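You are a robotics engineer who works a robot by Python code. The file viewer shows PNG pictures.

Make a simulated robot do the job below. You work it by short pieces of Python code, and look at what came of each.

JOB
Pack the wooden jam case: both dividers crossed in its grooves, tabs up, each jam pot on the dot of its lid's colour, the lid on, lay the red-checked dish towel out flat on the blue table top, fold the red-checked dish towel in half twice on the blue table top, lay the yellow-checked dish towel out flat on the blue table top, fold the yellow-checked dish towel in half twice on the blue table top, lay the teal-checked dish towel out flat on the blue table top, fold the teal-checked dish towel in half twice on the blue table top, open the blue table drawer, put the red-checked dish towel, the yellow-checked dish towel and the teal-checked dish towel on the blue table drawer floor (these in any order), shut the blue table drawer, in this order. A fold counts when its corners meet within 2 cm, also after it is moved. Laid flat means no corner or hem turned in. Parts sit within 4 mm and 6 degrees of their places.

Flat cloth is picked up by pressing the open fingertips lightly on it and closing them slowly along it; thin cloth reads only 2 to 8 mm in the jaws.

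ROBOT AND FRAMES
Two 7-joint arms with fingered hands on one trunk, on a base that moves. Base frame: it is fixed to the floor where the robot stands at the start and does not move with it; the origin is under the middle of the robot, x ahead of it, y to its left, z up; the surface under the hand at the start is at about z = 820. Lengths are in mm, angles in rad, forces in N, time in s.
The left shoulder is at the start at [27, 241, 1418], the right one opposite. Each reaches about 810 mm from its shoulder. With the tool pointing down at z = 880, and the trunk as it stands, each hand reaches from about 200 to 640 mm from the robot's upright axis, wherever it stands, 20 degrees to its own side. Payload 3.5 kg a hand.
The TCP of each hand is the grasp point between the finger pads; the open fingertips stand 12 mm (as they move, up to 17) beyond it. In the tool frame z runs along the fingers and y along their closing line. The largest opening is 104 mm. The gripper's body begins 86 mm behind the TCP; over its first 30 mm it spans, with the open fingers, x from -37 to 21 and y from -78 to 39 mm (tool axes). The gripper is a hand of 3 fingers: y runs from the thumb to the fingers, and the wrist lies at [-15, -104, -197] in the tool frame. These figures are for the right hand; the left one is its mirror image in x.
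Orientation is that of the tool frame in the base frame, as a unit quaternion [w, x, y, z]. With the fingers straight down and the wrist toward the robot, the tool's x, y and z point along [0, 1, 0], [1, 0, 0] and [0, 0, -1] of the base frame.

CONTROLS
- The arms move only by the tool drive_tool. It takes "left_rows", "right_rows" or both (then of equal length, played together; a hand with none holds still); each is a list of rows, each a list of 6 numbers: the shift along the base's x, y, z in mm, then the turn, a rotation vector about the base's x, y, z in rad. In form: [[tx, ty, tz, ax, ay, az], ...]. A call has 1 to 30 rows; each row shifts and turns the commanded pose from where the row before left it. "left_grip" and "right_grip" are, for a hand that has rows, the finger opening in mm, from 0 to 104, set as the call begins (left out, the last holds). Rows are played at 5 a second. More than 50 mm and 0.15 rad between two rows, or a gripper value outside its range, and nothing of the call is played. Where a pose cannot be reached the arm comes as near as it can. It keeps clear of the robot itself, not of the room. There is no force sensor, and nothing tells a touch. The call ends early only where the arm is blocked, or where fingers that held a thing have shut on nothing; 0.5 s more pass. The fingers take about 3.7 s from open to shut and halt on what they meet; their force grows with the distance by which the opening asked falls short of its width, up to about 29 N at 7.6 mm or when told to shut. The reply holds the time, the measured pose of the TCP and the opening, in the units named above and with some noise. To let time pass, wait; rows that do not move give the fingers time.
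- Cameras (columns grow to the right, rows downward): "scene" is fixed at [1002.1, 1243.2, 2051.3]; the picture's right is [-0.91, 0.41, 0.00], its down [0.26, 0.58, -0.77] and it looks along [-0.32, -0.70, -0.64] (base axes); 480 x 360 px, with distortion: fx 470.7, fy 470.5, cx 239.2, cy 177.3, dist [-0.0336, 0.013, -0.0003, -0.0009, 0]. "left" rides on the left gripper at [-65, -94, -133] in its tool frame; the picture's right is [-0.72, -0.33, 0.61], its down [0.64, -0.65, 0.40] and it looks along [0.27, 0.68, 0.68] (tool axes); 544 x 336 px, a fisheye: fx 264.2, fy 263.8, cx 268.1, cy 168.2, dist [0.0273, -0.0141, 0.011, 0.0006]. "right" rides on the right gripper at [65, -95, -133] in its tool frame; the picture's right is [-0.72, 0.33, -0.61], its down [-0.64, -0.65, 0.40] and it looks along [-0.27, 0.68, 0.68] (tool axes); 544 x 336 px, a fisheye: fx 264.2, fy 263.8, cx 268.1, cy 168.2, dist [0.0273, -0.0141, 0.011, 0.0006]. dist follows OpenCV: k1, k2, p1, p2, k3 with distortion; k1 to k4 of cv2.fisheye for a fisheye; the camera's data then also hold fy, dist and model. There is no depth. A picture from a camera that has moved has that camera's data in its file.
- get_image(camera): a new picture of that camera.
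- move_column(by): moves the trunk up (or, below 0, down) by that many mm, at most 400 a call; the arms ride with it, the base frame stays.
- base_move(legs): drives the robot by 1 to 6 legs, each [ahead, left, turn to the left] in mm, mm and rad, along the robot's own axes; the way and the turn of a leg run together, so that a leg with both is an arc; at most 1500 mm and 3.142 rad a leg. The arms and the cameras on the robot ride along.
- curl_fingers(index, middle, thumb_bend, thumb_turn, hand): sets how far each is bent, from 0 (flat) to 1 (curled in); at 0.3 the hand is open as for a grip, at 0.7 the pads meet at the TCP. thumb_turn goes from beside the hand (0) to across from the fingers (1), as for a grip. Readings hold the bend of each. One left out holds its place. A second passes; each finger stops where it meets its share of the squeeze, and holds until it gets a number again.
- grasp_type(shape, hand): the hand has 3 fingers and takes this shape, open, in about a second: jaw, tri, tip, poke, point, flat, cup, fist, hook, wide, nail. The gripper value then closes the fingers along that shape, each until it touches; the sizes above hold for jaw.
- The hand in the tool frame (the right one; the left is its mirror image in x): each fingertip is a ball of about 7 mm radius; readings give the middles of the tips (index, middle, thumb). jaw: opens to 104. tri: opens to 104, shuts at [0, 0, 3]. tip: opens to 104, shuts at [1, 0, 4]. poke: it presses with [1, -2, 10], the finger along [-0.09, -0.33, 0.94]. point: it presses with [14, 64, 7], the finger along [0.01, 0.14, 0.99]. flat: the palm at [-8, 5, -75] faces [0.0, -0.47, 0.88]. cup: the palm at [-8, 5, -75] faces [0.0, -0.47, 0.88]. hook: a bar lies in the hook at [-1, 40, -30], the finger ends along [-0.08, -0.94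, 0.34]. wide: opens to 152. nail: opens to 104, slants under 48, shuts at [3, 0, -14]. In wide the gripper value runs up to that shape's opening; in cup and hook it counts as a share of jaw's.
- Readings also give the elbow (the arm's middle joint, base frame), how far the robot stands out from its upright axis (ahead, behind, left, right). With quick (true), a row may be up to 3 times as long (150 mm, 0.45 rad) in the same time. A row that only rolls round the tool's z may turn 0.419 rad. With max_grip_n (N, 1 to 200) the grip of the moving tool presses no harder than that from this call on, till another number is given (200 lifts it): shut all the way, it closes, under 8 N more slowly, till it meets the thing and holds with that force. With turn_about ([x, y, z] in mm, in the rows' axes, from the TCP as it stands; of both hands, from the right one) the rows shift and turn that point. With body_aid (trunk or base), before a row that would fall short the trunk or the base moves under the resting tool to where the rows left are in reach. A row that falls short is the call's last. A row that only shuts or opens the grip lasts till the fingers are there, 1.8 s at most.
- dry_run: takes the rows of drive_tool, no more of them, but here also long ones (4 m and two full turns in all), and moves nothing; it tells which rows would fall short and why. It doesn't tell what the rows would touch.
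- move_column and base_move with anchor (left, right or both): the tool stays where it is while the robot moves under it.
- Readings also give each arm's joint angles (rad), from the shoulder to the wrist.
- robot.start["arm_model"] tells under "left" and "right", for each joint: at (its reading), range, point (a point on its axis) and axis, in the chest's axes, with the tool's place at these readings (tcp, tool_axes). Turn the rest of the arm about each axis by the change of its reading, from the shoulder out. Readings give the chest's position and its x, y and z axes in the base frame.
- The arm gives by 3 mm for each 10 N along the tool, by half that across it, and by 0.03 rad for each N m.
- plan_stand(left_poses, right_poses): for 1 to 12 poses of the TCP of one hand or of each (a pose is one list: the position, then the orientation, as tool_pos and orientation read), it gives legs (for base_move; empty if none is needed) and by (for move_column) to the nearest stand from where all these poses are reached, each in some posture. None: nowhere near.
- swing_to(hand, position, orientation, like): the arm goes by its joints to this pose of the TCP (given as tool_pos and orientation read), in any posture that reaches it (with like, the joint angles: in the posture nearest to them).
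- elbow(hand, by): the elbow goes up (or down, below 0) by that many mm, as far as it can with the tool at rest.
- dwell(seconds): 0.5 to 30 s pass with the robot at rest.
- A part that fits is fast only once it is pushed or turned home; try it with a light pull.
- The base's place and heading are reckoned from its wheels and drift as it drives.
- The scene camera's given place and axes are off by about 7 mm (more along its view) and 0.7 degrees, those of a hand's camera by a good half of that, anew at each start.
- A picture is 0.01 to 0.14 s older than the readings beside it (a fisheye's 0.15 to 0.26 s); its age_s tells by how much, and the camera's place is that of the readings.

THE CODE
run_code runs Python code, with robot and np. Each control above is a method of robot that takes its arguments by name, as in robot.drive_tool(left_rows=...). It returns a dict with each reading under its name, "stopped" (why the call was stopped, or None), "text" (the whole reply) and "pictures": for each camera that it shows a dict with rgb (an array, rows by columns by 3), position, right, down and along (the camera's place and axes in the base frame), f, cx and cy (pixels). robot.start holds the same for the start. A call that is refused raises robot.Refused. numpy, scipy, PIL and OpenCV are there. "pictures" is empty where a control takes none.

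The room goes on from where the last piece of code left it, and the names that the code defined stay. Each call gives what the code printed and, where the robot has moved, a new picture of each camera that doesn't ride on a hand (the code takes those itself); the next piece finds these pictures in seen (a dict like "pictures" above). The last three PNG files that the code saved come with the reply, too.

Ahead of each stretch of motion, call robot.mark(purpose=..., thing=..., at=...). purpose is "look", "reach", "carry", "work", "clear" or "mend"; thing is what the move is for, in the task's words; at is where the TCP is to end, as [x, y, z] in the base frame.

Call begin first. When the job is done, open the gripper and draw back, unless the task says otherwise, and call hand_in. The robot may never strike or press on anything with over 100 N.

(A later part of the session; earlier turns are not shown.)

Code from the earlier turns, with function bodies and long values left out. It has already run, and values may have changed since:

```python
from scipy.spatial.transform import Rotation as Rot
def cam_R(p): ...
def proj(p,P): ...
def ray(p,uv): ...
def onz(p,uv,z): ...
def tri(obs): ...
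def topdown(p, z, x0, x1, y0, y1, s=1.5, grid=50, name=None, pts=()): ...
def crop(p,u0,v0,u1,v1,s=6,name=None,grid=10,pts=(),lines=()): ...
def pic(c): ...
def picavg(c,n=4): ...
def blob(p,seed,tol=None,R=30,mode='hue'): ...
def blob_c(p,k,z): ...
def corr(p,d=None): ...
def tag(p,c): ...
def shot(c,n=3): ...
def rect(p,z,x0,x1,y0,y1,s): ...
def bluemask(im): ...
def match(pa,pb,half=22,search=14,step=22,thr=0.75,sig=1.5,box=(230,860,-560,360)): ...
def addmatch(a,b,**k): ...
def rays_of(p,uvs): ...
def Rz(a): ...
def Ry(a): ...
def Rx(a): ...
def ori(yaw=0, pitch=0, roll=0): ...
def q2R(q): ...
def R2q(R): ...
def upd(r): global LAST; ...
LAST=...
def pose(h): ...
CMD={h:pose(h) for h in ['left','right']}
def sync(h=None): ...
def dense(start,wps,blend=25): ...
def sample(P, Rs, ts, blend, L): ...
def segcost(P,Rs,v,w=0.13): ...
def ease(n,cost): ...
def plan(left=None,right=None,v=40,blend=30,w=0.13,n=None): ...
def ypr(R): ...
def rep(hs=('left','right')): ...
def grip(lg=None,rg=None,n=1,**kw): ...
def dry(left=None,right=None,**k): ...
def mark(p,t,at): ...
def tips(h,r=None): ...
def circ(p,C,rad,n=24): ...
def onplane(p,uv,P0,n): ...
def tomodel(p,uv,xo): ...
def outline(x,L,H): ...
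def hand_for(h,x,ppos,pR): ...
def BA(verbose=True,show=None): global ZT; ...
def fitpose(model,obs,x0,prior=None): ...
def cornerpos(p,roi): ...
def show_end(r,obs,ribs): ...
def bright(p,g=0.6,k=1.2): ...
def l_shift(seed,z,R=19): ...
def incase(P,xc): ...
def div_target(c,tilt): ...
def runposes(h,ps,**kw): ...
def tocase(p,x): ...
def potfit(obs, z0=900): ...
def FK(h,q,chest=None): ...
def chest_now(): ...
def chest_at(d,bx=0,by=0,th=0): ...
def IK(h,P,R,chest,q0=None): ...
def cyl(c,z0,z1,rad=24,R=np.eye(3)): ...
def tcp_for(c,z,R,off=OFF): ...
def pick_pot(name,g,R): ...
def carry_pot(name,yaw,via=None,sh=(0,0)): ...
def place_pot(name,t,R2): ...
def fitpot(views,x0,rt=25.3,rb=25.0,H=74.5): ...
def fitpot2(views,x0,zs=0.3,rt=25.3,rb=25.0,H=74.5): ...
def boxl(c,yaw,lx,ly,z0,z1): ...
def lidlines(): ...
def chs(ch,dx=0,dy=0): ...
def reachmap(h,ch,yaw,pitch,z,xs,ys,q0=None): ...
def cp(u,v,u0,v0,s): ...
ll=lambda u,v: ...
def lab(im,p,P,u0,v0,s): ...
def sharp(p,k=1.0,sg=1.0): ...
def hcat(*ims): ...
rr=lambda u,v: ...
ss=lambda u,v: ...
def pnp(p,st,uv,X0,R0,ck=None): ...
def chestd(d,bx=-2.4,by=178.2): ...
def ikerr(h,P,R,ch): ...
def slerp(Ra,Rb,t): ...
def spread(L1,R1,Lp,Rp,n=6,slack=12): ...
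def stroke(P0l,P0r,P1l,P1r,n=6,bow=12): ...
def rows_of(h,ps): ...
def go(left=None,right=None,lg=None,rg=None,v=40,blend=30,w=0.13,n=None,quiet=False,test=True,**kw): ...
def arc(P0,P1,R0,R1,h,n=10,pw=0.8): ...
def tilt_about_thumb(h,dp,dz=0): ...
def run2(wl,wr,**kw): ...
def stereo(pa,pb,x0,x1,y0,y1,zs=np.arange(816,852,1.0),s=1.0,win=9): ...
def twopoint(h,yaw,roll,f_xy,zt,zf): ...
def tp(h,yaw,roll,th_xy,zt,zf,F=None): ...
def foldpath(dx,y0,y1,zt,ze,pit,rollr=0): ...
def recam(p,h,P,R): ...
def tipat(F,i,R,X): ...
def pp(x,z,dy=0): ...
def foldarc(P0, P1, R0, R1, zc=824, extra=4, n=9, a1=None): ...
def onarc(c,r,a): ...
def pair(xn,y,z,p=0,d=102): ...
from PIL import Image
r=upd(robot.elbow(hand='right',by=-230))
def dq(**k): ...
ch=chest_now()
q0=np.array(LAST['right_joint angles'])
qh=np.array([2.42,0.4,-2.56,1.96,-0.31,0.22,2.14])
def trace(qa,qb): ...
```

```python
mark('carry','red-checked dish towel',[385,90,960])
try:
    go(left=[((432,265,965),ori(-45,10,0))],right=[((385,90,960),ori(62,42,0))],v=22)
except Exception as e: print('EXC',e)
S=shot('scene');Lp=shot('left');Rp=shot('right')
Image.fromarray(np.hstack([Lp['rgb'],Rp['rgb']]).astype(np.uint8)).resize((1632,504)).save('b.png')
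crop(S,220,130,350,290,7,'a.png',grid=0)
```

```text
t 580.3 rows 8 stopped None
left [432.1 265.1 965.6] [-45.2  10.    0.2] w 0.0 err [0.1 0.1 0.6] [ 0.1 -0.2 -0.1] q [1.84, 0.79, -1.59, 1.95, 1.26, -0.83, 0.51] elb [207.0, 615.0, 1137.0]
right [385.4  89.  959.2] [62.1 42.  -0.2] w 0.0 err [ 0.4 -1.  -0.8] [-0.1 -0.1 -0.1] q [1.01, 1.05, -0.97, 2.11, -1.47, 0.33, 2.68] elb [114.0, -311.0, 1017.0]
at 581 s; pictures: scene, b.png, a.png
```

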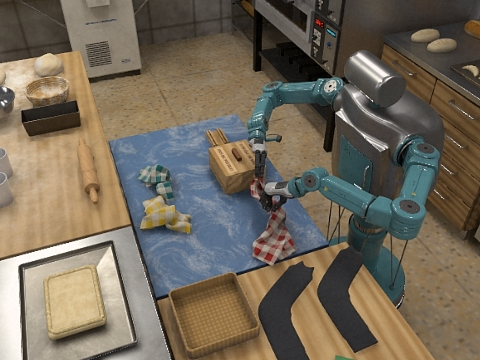

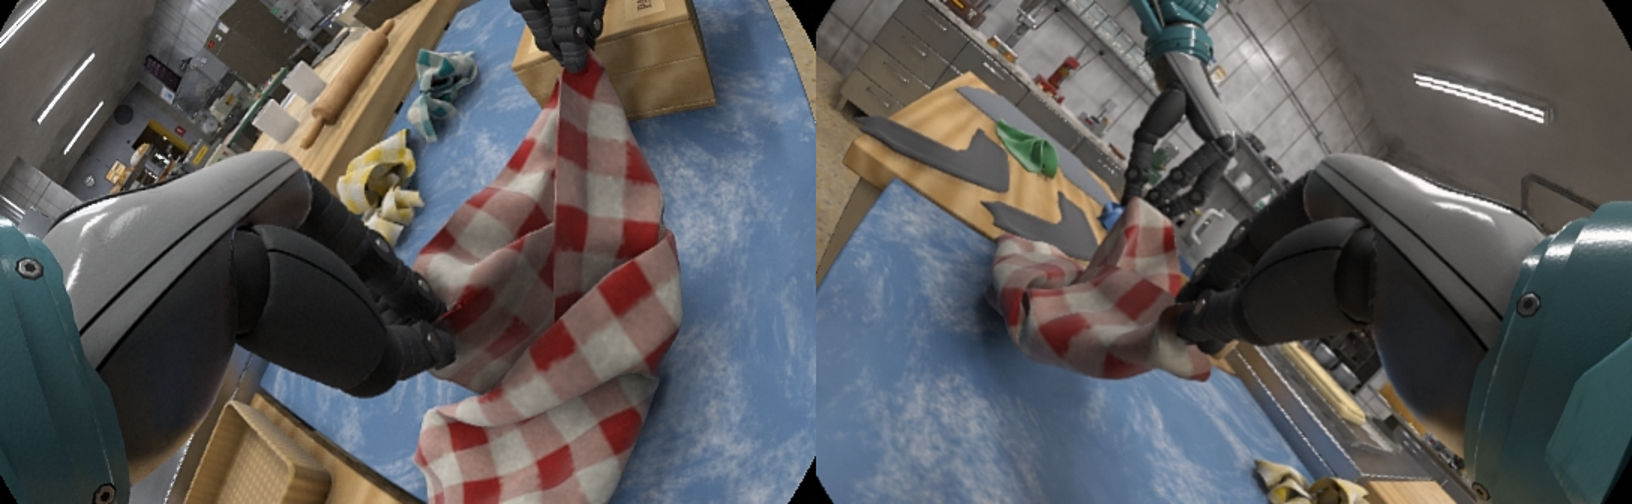

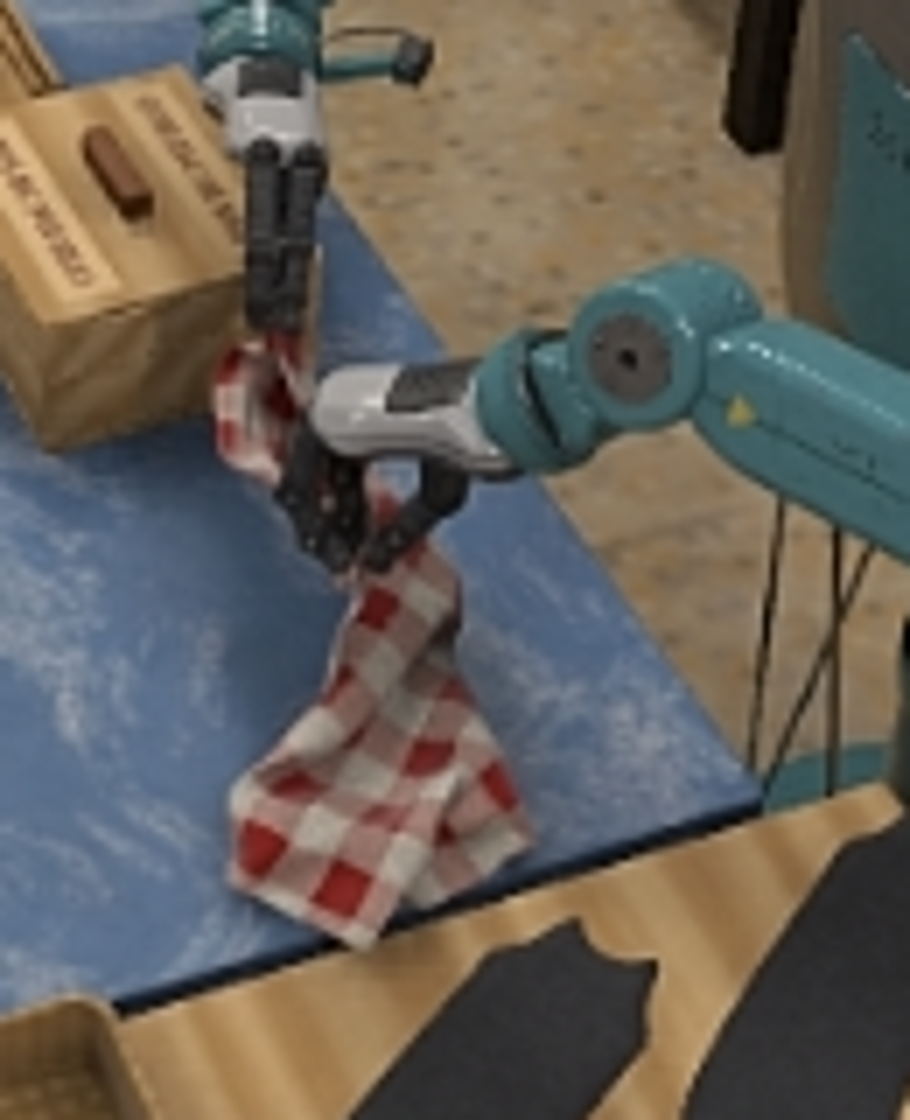

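```python
ch=chest_now(); q0=np.array(LAST['right_joint angles'])
for P,R,seed in (((385,90,960),ori(62,42,0),[1.01,1.05,-0.97,2.11,1.67,-0.33,-0.46]),((385,90,960),ori(62,42,0),[1.3,1.15,-1.3,2.11,1.67,-0.2,-0.46]),((395,95,975),ori(52,42,0),[1.2,1.15,-1.2,2.11,1.2,-0.2,0.2])):
    q,e,el=IK('right',np.array(P,float),R,ch,seed); print(P,q,round(e,1),el.round()); trace(q0,q)
for el_seed in (1.2,1.35,1.5):
    q,e,el=IK('right',np.array((385,90,960.)),ori(62,42,0),ch,[el_seed,1.15,-el_seed,2.11,-1.4,0.1,2.6]); print(q,el.round())
```

```text
(385, 90, 960) [ 1.01  1.05 -0.97  2.12  1.67 -0.33 -0.45] 0.0 [ 114. -311. 1017.]
    [385.  90. 959.] [ 0.31  0.59 -0.74] [ 114. -311. 1017.]
    [383. 102. 996.] [ 0.35  0.7  -0.62] [ 114. -311. 1017.]
    [ 398.   98. 1022.] [ 0.43  0.73 -0.52] [ 114. -311. 1017.]
    [ 420.   86. 1024.] [ 0.51  0.69 -0.52] [ 114. -311. 1017.]
    [ 430.   77. 1004.] [ 0.52  0.62 -0.59] [ 114. -311. 1017.]
    [418.  78. 976.] [ 0.44  0.58 -0.69] [ 114. -311. 1017.]
    [385.  90. 960.] [ 0.31  0.59 -0.74] [ 114. -311. 1017.]
(385, 90, 960) [ 1.23  1.1  -1.24  2.12  1.81 -0.21 -0.53] 0.0 [ 121. -318. 1048.]
    [385.  90. 959.] [ 0.31  0.59 -0.74] [ 114. -311. 1017.]
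    [376. 104. 990.] [ 0.32  0.7  -0.64] [ 116. -312. 1022.]
    [ 387.  104. 1014.] [ 0.38  0.74 -0.56] [ 117. -313. 1028.]
    [ 405.   96. 1018.] [ 0.45  0.71 -0.54] [ 119. -314. 1033.]
    [ 416.   87. 1002.] [ 0.47  0.65 -0.6 ] [ 120. -315. 1038.]
    [409.  85. 977.] [ 0.42  0.6  -0.69] [ 121. -316. 1043.]
    [385.  90. 960.] [ 0.31  0.59 -0.74] [ 121. -318. 1048.]
(395, 95, 975) [ 1.03  1.03 -0.98  2.23  0.83 -0.38  0.42] 0.0 [ 119. -308. 1017.]
    [385.  90. 959.] [ 0.31  0.59 -0.74] [ 114. -311. 1017.]
    [380. 105. 997.] [ 0.35  0.7  -0.63] [ 115. -310. 1017.]
    [ 388.  108. 1026.] [ 0.42  0.74 -0.53] [ 116. -310. 1017.]
    [ 402.  102. 1038.] [ 0.49  0.72 -0.49] [ 116. -309. 1017.]
    [ 414.   96. 1030.] [ 0.53  0.66 -0.53] [ 117. -309. 1017.]
    [ 414.   92. 1006.] [ 0.5   0.59 -0.63] [ 118. -308. 1017.]
    [395.  95. 975.] [ 0.41  0.53 -0.74] [ 119. -308. 1017.]
[ 1.21  1.1  -1.22  2.12 -1.35  0.21  2.62] [ 121. -317. 1046.]
[ 1.29  1.11 -1.31  2.12 -1.28  0.18  2.57] [ 123. -319. 1056.]
[ 1.34  1.12 -1.37  2.12 -1.22  0.15  2.52] [ 125. -319. 1063.]
at 581 s; pictures: none, as the robot has not moved
```

```python
def quat(R):
    x,y,z,w=Rot.from_matrix(R).as_quat(); return [float(w),float(x),float(y),float(z)]
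mark('carry','red-checked dish towel',[395,95,975])
try:
    r=upd(robot.swing_to(hand='right',position=[395,95,975],orientation=quat(ori(52,42,0)),like=[1.03,1.03,-0.98,2.23,0.83,-0.38,0.42])); print(r['stopped'])
    sync('right')
except Exception as e: print('EXC',e)
rep()
for p in (0,20,35):
    wl=[((435,285,1060),ori(-25,p*.7+5,0)),((440,300,1190),ori(0,p,0))]
    wr=[((420,82,1060),ori(28,(p+42)/2,0)),((440,72,1190),ori(0,p,0))]
    print(p, dq(left=wl,right=wr,v=30))
Lp=shot('left');Rp=shot('right')
Image.fromarray(np.hstack([Lp['rgb'],Rp['rgb']]).astype(np.uint8)).resize((1632,504)).save('b.png')
```

```text
None
left [431.8 265.3 965.9] [-45.3   9.9   0.2] w 0.0 err [-0.2  0.3  0.9] [ 0.2 -0.  -0.3] q [1.84, 0.79, -1.59, 1.95, 1.26, -0.83, 0.5] elb [207.0, 615.0, 1138.0]
right [394.9  95.  975.5] [52.  41.9 -0.1] w 0.0 err [0. 0. 0.] [0. 0. 0.] q [1.02, 1.03, -0.96, 2.22, 0.85, -0.39, 0.39] elb [119.0, -307.0, 1015.0]
0 every row is in reach
20 every row is in reach
35 every row is in reach
at 586 s; pictures: scene, b.png
```

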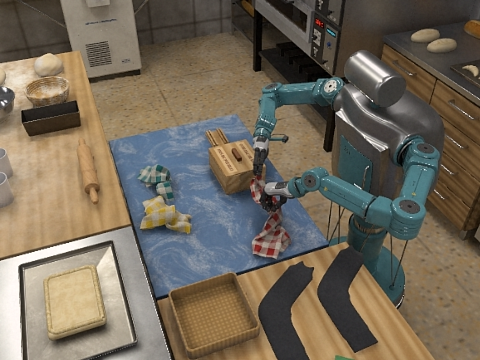

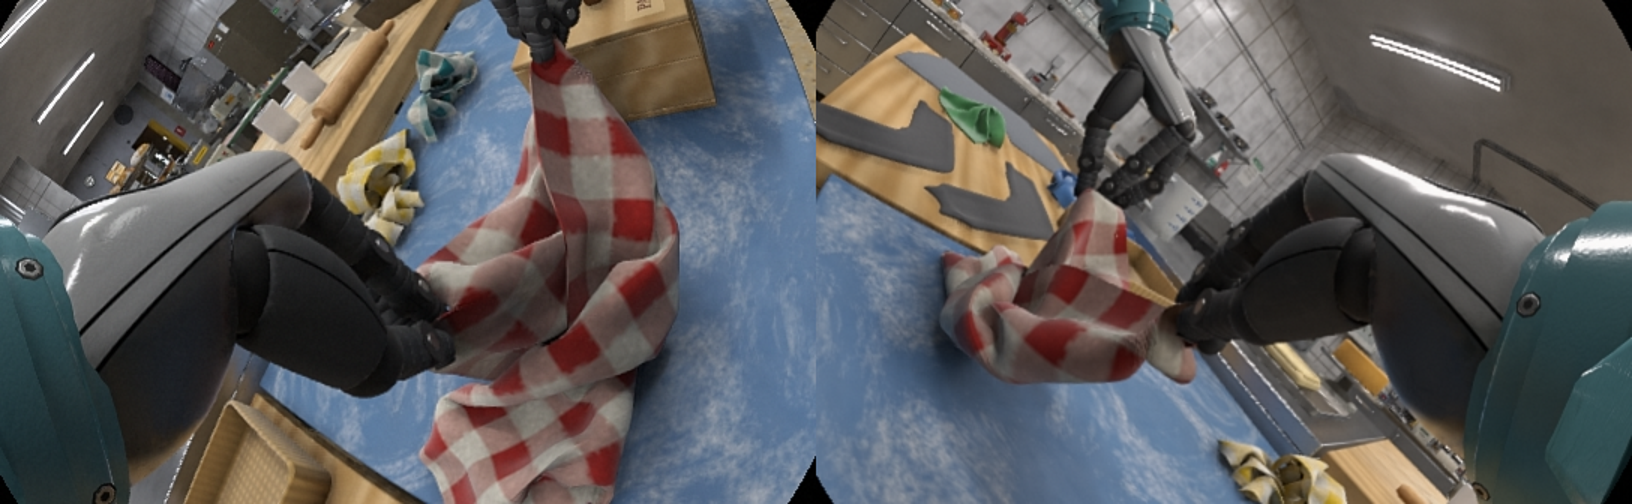

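```python
mark('carry','red-checked dish towel',[470,188,1215])
p=25
wl=[((445,285,1070),ori(-25,20,0)),((470,300,1215),ori(-5,p,0))]
wr=[((430,85,1070),ori(28,33,0)),((470,76,1215),ori(5,p,0))]
try: go(left=wl,right=wr,v=26)
except Exception as e: print('EXC',e)
S=shot('scene');Lp=shot('left');Rp=shot('right')
Image.fromarray(np.hstack([Lp['rgb'],Rp['rgb']]).astype(np.uint8)).resize((1632,504)).save('b.png')
crop(S,200,110,350,290,7,'a.png',grid=0)
```

```text
t 589.2 rows 12 stopped None
left [ 469.7  300.3 1216.3] [-4.9 25.3  0. ] w 0.0 err [-0.3  0.3  1.3] [-0.  -0.3  0.1] q [2.28, 0.63, -1.42, 1.83, 1.1, -1.42, 1.13] elb [201.0, 576.0, 1252.0]
right [ 470.    75.5 1214.3] [ 5.3 25.1 -0.3] w 0.0 err [ 0.  -0.5 -0.7] [-0.2 -0.1  0.2] q [1.84, 0.41, -0.84, 1.82, 0.75, -1.8, 0.89] elb [262.0, -161.0, 1162.0]
at 591 s; pictures: scene, b.png, a.png
```

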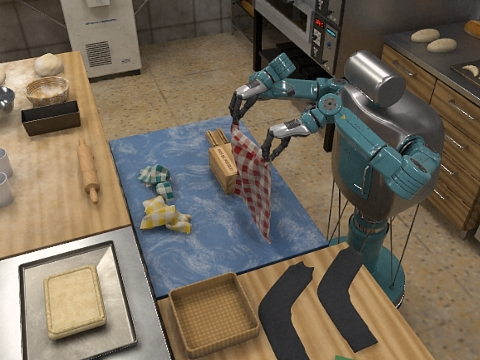

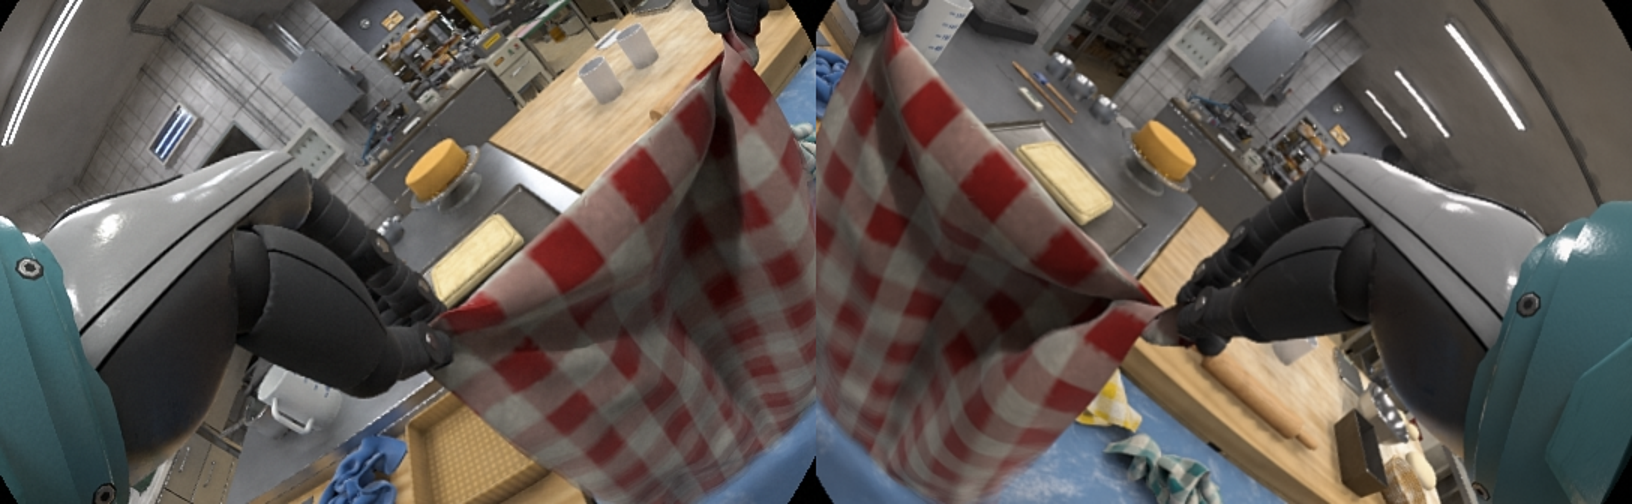

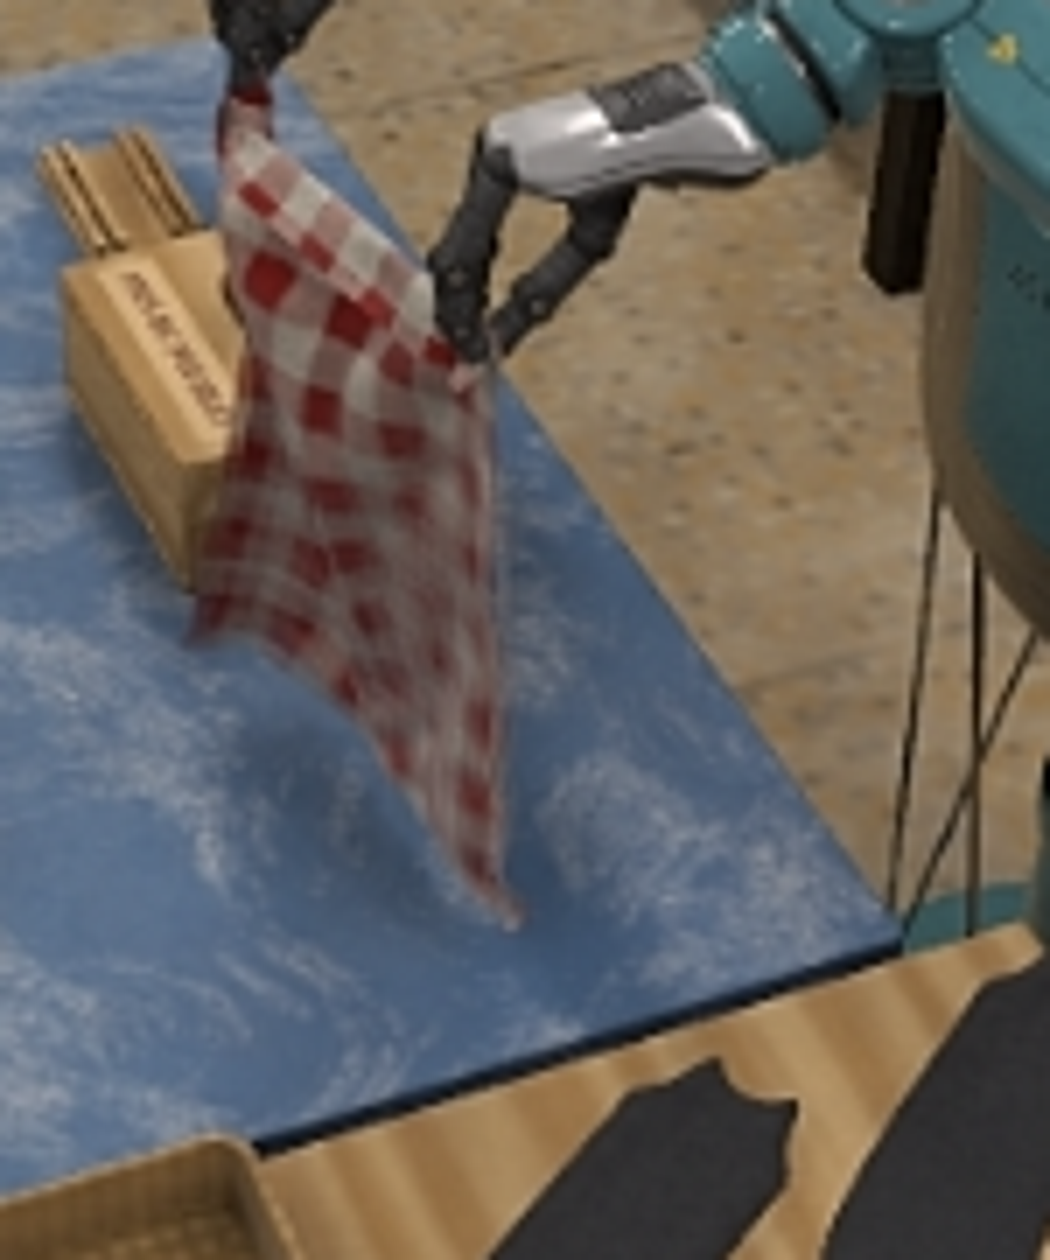

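```python
upd(robot.dwell(seconds=3))
S=shot('scene');Lp=shot('left');Rp=shot('right')
crop(bright(Lp,0.8,1.1) if False else Lp,250,0,544,336,4,'b.png',grid=0)
crop(Rp,0,0,300,336,4,'c.png',grid=0)
crop(S,215,105,295,255,9,'a.png',grid=10)
```

```text
at 596 s; pictures: scene, b.png, c.png, a.png
```

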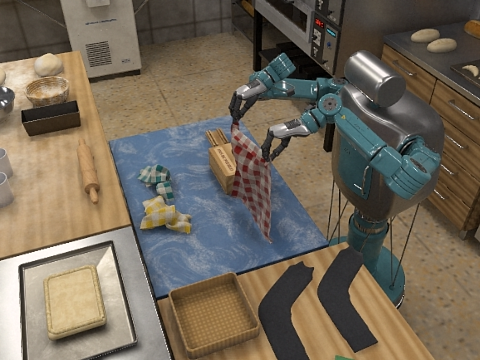

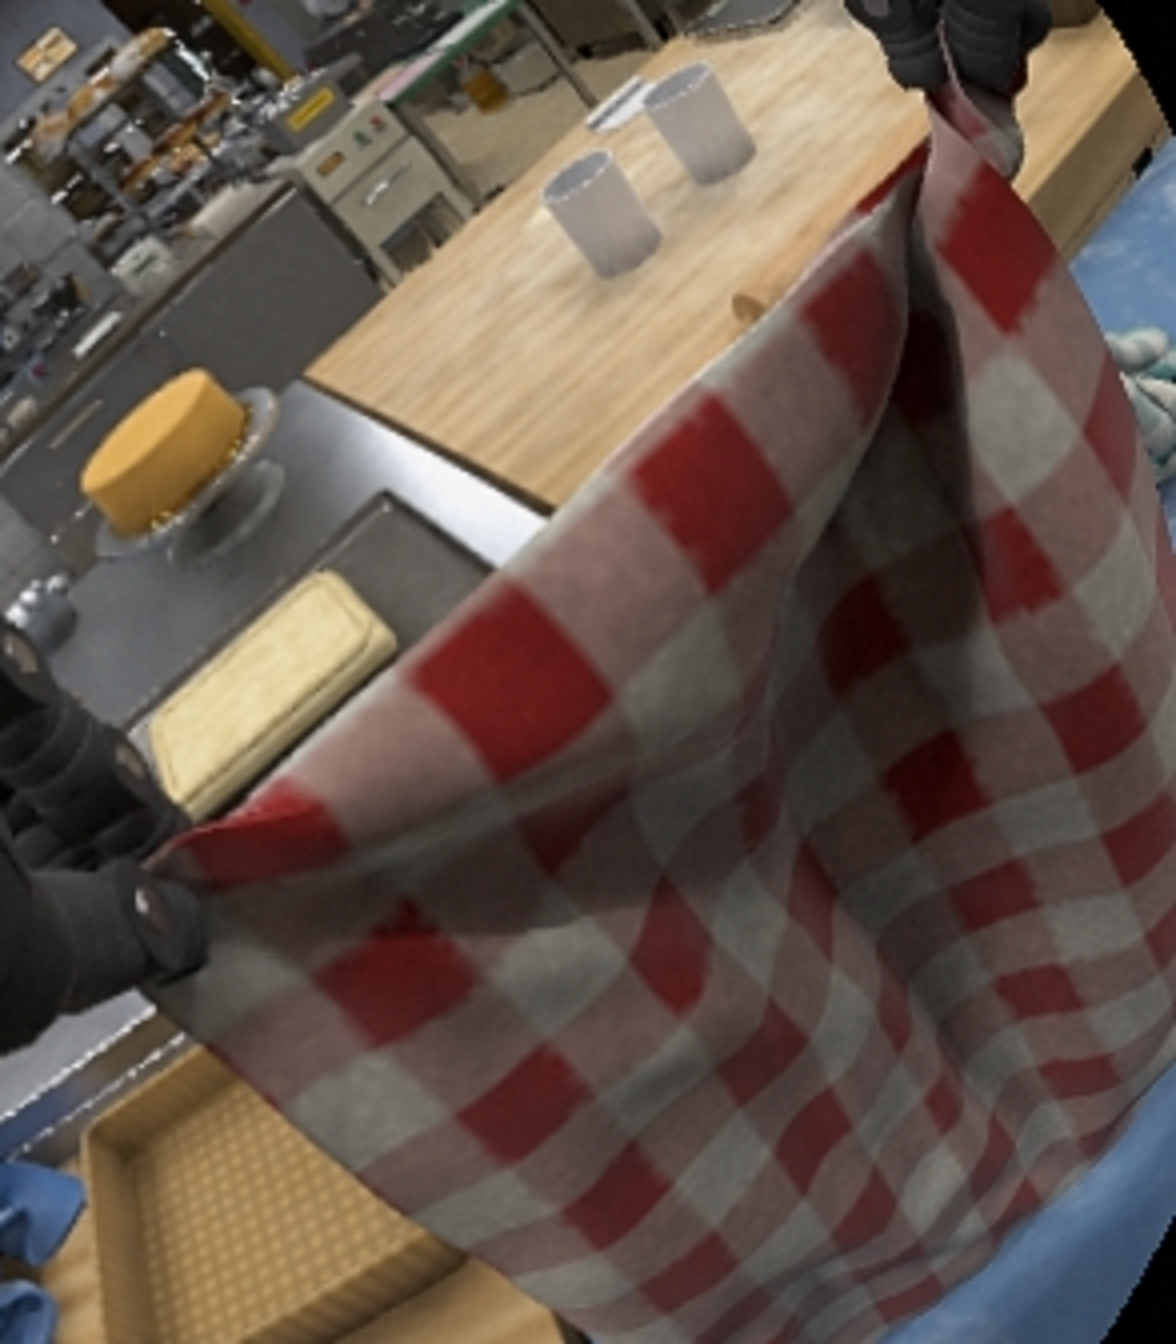

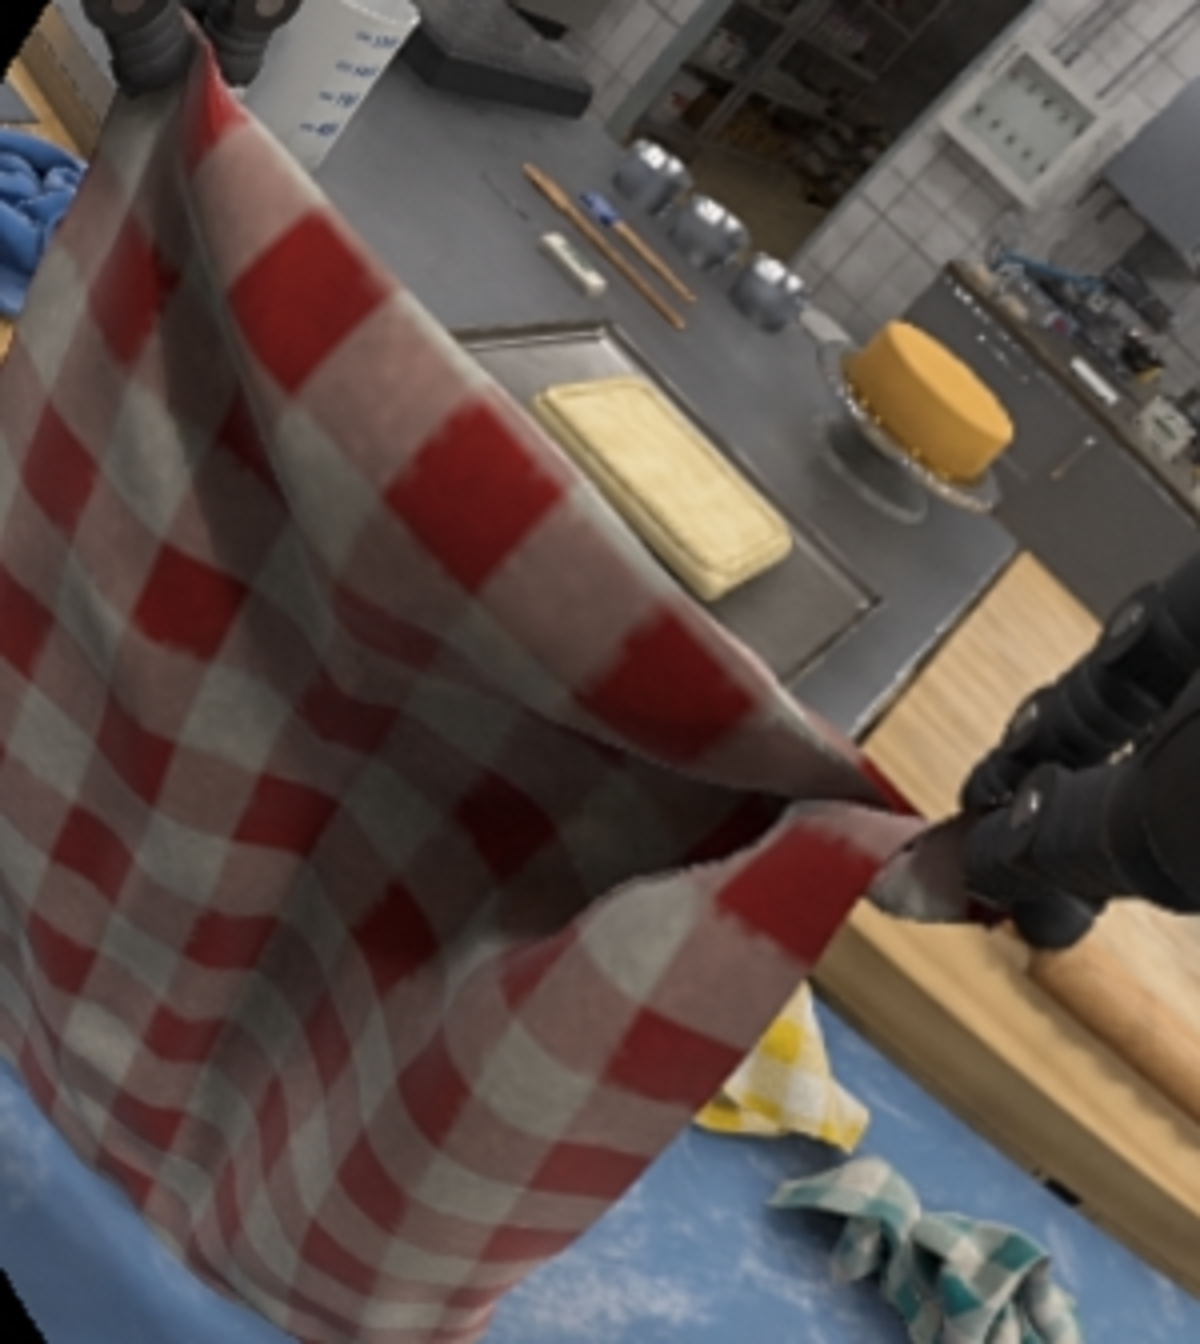

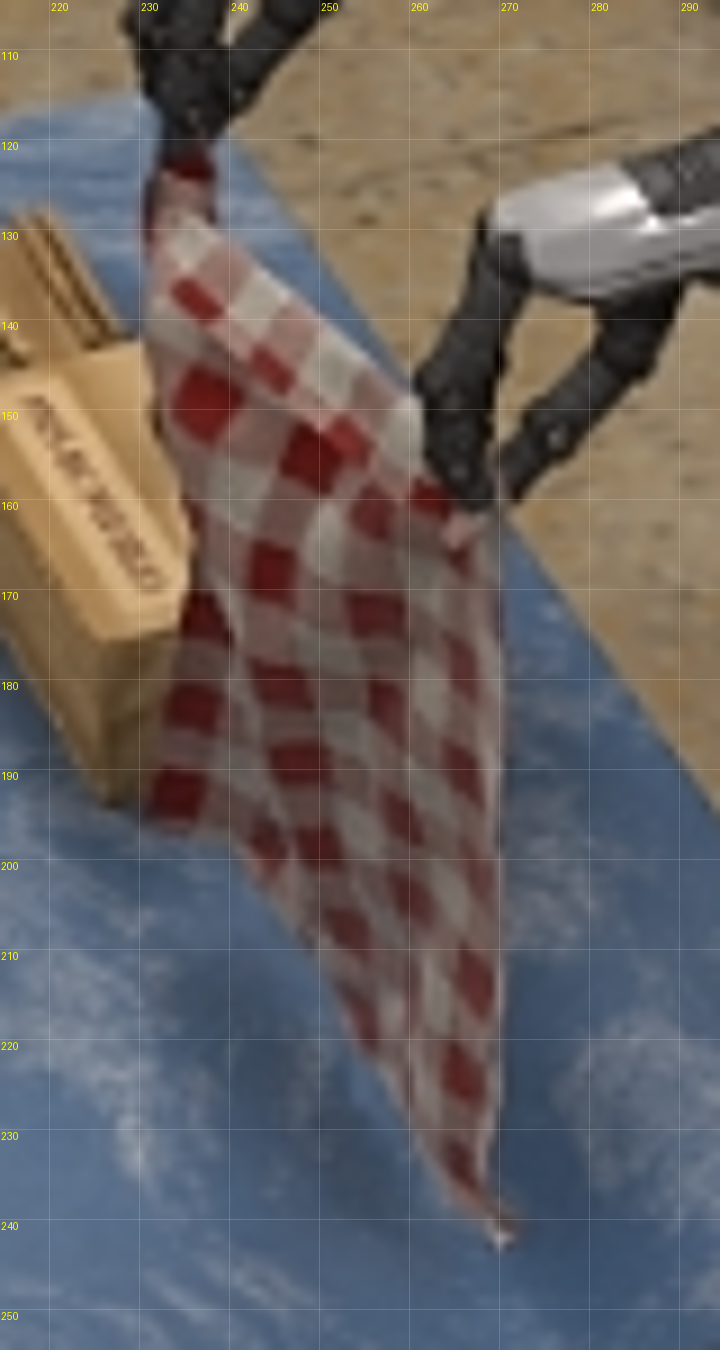

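```python
a=crop(bright(Lp,0.75,1.1),440,0,530,90,9,None,grid=0)
b=crop(bright(Rp,0.75,1.1),185,160,285,250,9,None,grid=0)
def side(*ims,name='a.png'):
    ims=[np.array(i) for i in ims]; H=max(i.shape[0] for i in ims)
    Image.fromarray(np.hstack([np.pad(i,((0,H-i.shape[0]),(0,4),(0,0))) for i in ims]).astype(np.uint8)).save(name)
print(type(a))
side(a,b)
print(tips('right'),tips('left'))
```

```text
<class 'PIL.Image.Image'>
[[ 479.89   83.24 1212.71]
 [ 467.01   65.7  1210.29]
 [ 469.81   76.9  1212.05]] [[ 472.64  294.32 1213.32]
 [ 476.44  309.95 1213.78]
 [ 460.03  300.94 1208.57]]
at 596 s; pictures: a.png
```

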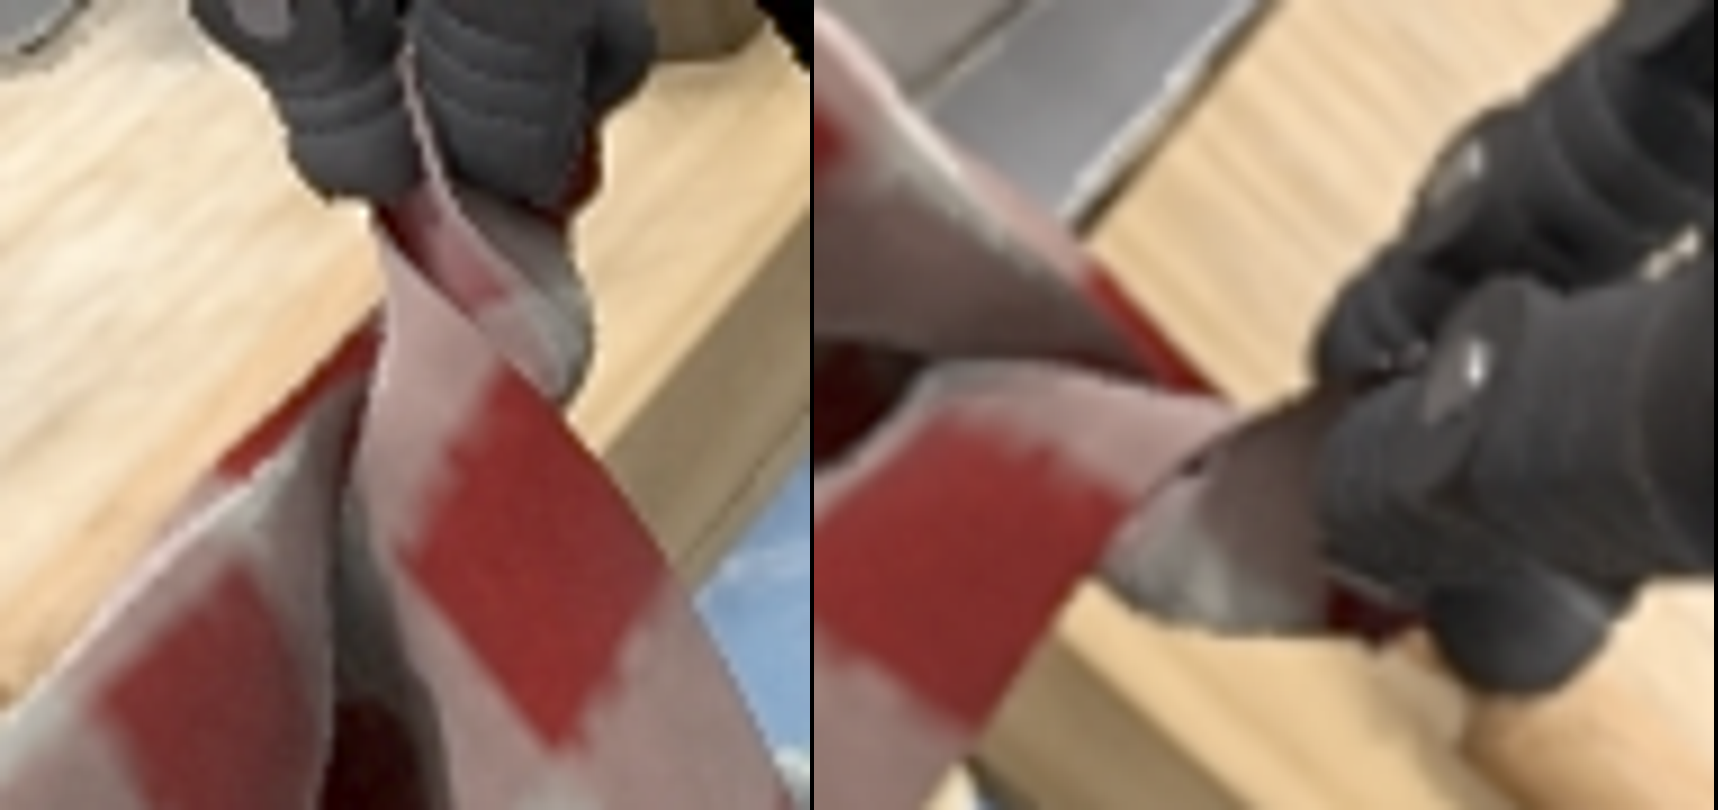

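```python
ch=chest_now(); q0=np.array(LAST['right_joint angles'])
def follow(h,wps,q=None,ch=None,steps=6,show=True):
    ch=ch or chest_now(); q=np.array(LAST[h+'_joint angles']) if q is None else q
    p0,R0=CMD[h]
    for P,R in wps:
        P=np.array(P,float); em=0
        for s in np.linspace(0,1,steps+1)[1:]:
            q,e,el=IK(h,p0*(1-s)+P*s,slerp(R0,R,s),ch,q); em=max(em,e)
        if show: print('  ',P,q,round(em,1),el.round())
        p0,R0=P,R
    return q
for yaw,pp,rr in ((90,15,-15),(110,10,-10),(130,10,-10)):
    wr=[((470,70,1215),ori(50,20,-8)),((480,62,1205),ori(yaw,pp,rr)),((300,62,1020),ori(yaw,pp,rr*.3)),((470,62,850),ori(yaw+15,0,0))]
    print(yaw,dq(right=wr,v=45)); follow('right',wr)
```

```text
90 every row is in reach
   [ 470.   70. 1215.] [ 1.76  0.49 -0.64  1.59  1.27 -1.52  0.06] 0.0 [ 254. -186. 1143.]
   [ 480.   62. 1205.] [ 1.82  0.36 -0.56  1.09  1.63 -1.69 -0.81] 0.0 [ 265. -152. 1160.]
   [ 300.   62. 1020.] [ 1.07  0.72 -0.42  2.15  1.74 -1.49 -0.41] 0.0 [ 175. -251.  992.]
   [470.  62. 850.] [ 1.31  0.3  -0.8   0.98  1.49 -1.63 -1.32] 0.0 [ 251. -130. 1010.]
110 every row is in reach
   [ 470.   70. 1215.] [ 1.76  0.49 -0.64  1.59  1.27 -1.52  0.06] 0.0 [ 254. -186. 1143.]
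   [ 480.   62. 1205.] [ 2.17  0.11 -0.99  0.2   1.95 -1.95 -1.46] 4.8 [ 250.  -68. 1256.]
   [ 300.   62. 1020.] [ 1.47  0.82 -0.92  1.92  2.09 -1.44 -0.8 ] 0.0 [ 198. -264. 1073.]
   [470.  62. 850.] [ 1.53  0.2  -1.2   0.61  1.8  -1.7  -1.77] 0.0 [ 274.  -92. 1062.]
130 right hand would fall short: row 15, 16, 17 (row 15: the arm is stretched; short by 1.0 mm and 0.105 rad; the last pose is in reach with the trunk moved by -150.0 mm; with body_aid the robot looks for
   [ 470.   70. 1215.] [ 1.76  0.49 -0.64  1.59  1.27 -1.52  0.06] 0.0 [ 254. -186. 1143.]
   [ 480.   62. 1205.] [ 2.25  0.14 -1.87  0.28  2.83 -1.98 -1.76] 35.2 [ 251.  -74. 1255.]
   [ 300.   62. 1020.] [ 2.24  0.73 -1.98  1.73  2.73 -1.29 -1.55] 10.2 [ 200. -242. 1222.]
   [470.  62. 850.] [ 1.69 -0.04 -2.04  0.2   2.49 -1.81 -2.29] 8.5 [ 277.  -23. 1085.]
at 596 s; pictures: scene
```

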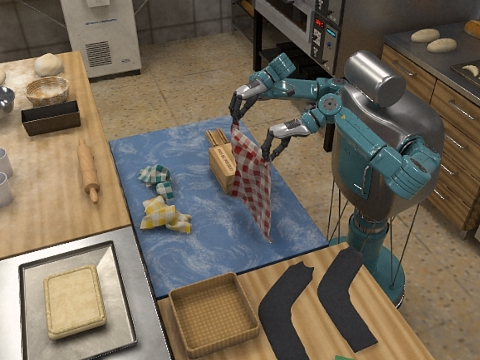

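```python
mark('work','red-checked dish towel',[470,64,1208])
try: go(left=[((470,305,1212),ori(-15,22,0)),((470,308,1210),ori(-25,20,0))],right=[((470,70,1212),ori(50,22,-8)),((470,64,1208),ori(92,20,-10))],v=26)
except Exception as e: print('EXC',e)
upd(robot.dwell(seconds=1.5))
S=shot('scene');Lp=shot('left');Rp=shot('right')
crop(bright(Lp,0.8,1.1),200,0,544,336,4,'b.png',grid=0)
crop(bright(Rp,0.8,1.1),100,0,444,336,4,'c.png',grid=0)
crop(S,215,105,295,255,9,'a.png',grid=10)
```

```text
t 598.6 rows 13 stopped None
left [ 469.5  307.6 1210.9] [-24.8  19.9  -0. ] w 0.0 err [-0.5 -0.4  0.9] [-0.   0.1  0.2] q [2.18, 0.72, -1.31, 1.71, 1.39, -1.23, 0.65] elb [196.0, 600.0, 1227.0]
right [ 469.5   64.5 1207.6] [91.9 20.2 -9.8] w 0.0 err [-0.5  0.5 -0.4] [ 0.2  0.2 -0.1] q [1.81, 0.36, -0.53, 1.03, 1.73, -1.71, -0.81] elb [266.0, -151.0, 1157.0]
at 601 s; pictures: scene, b.png, c.png, a.png
```

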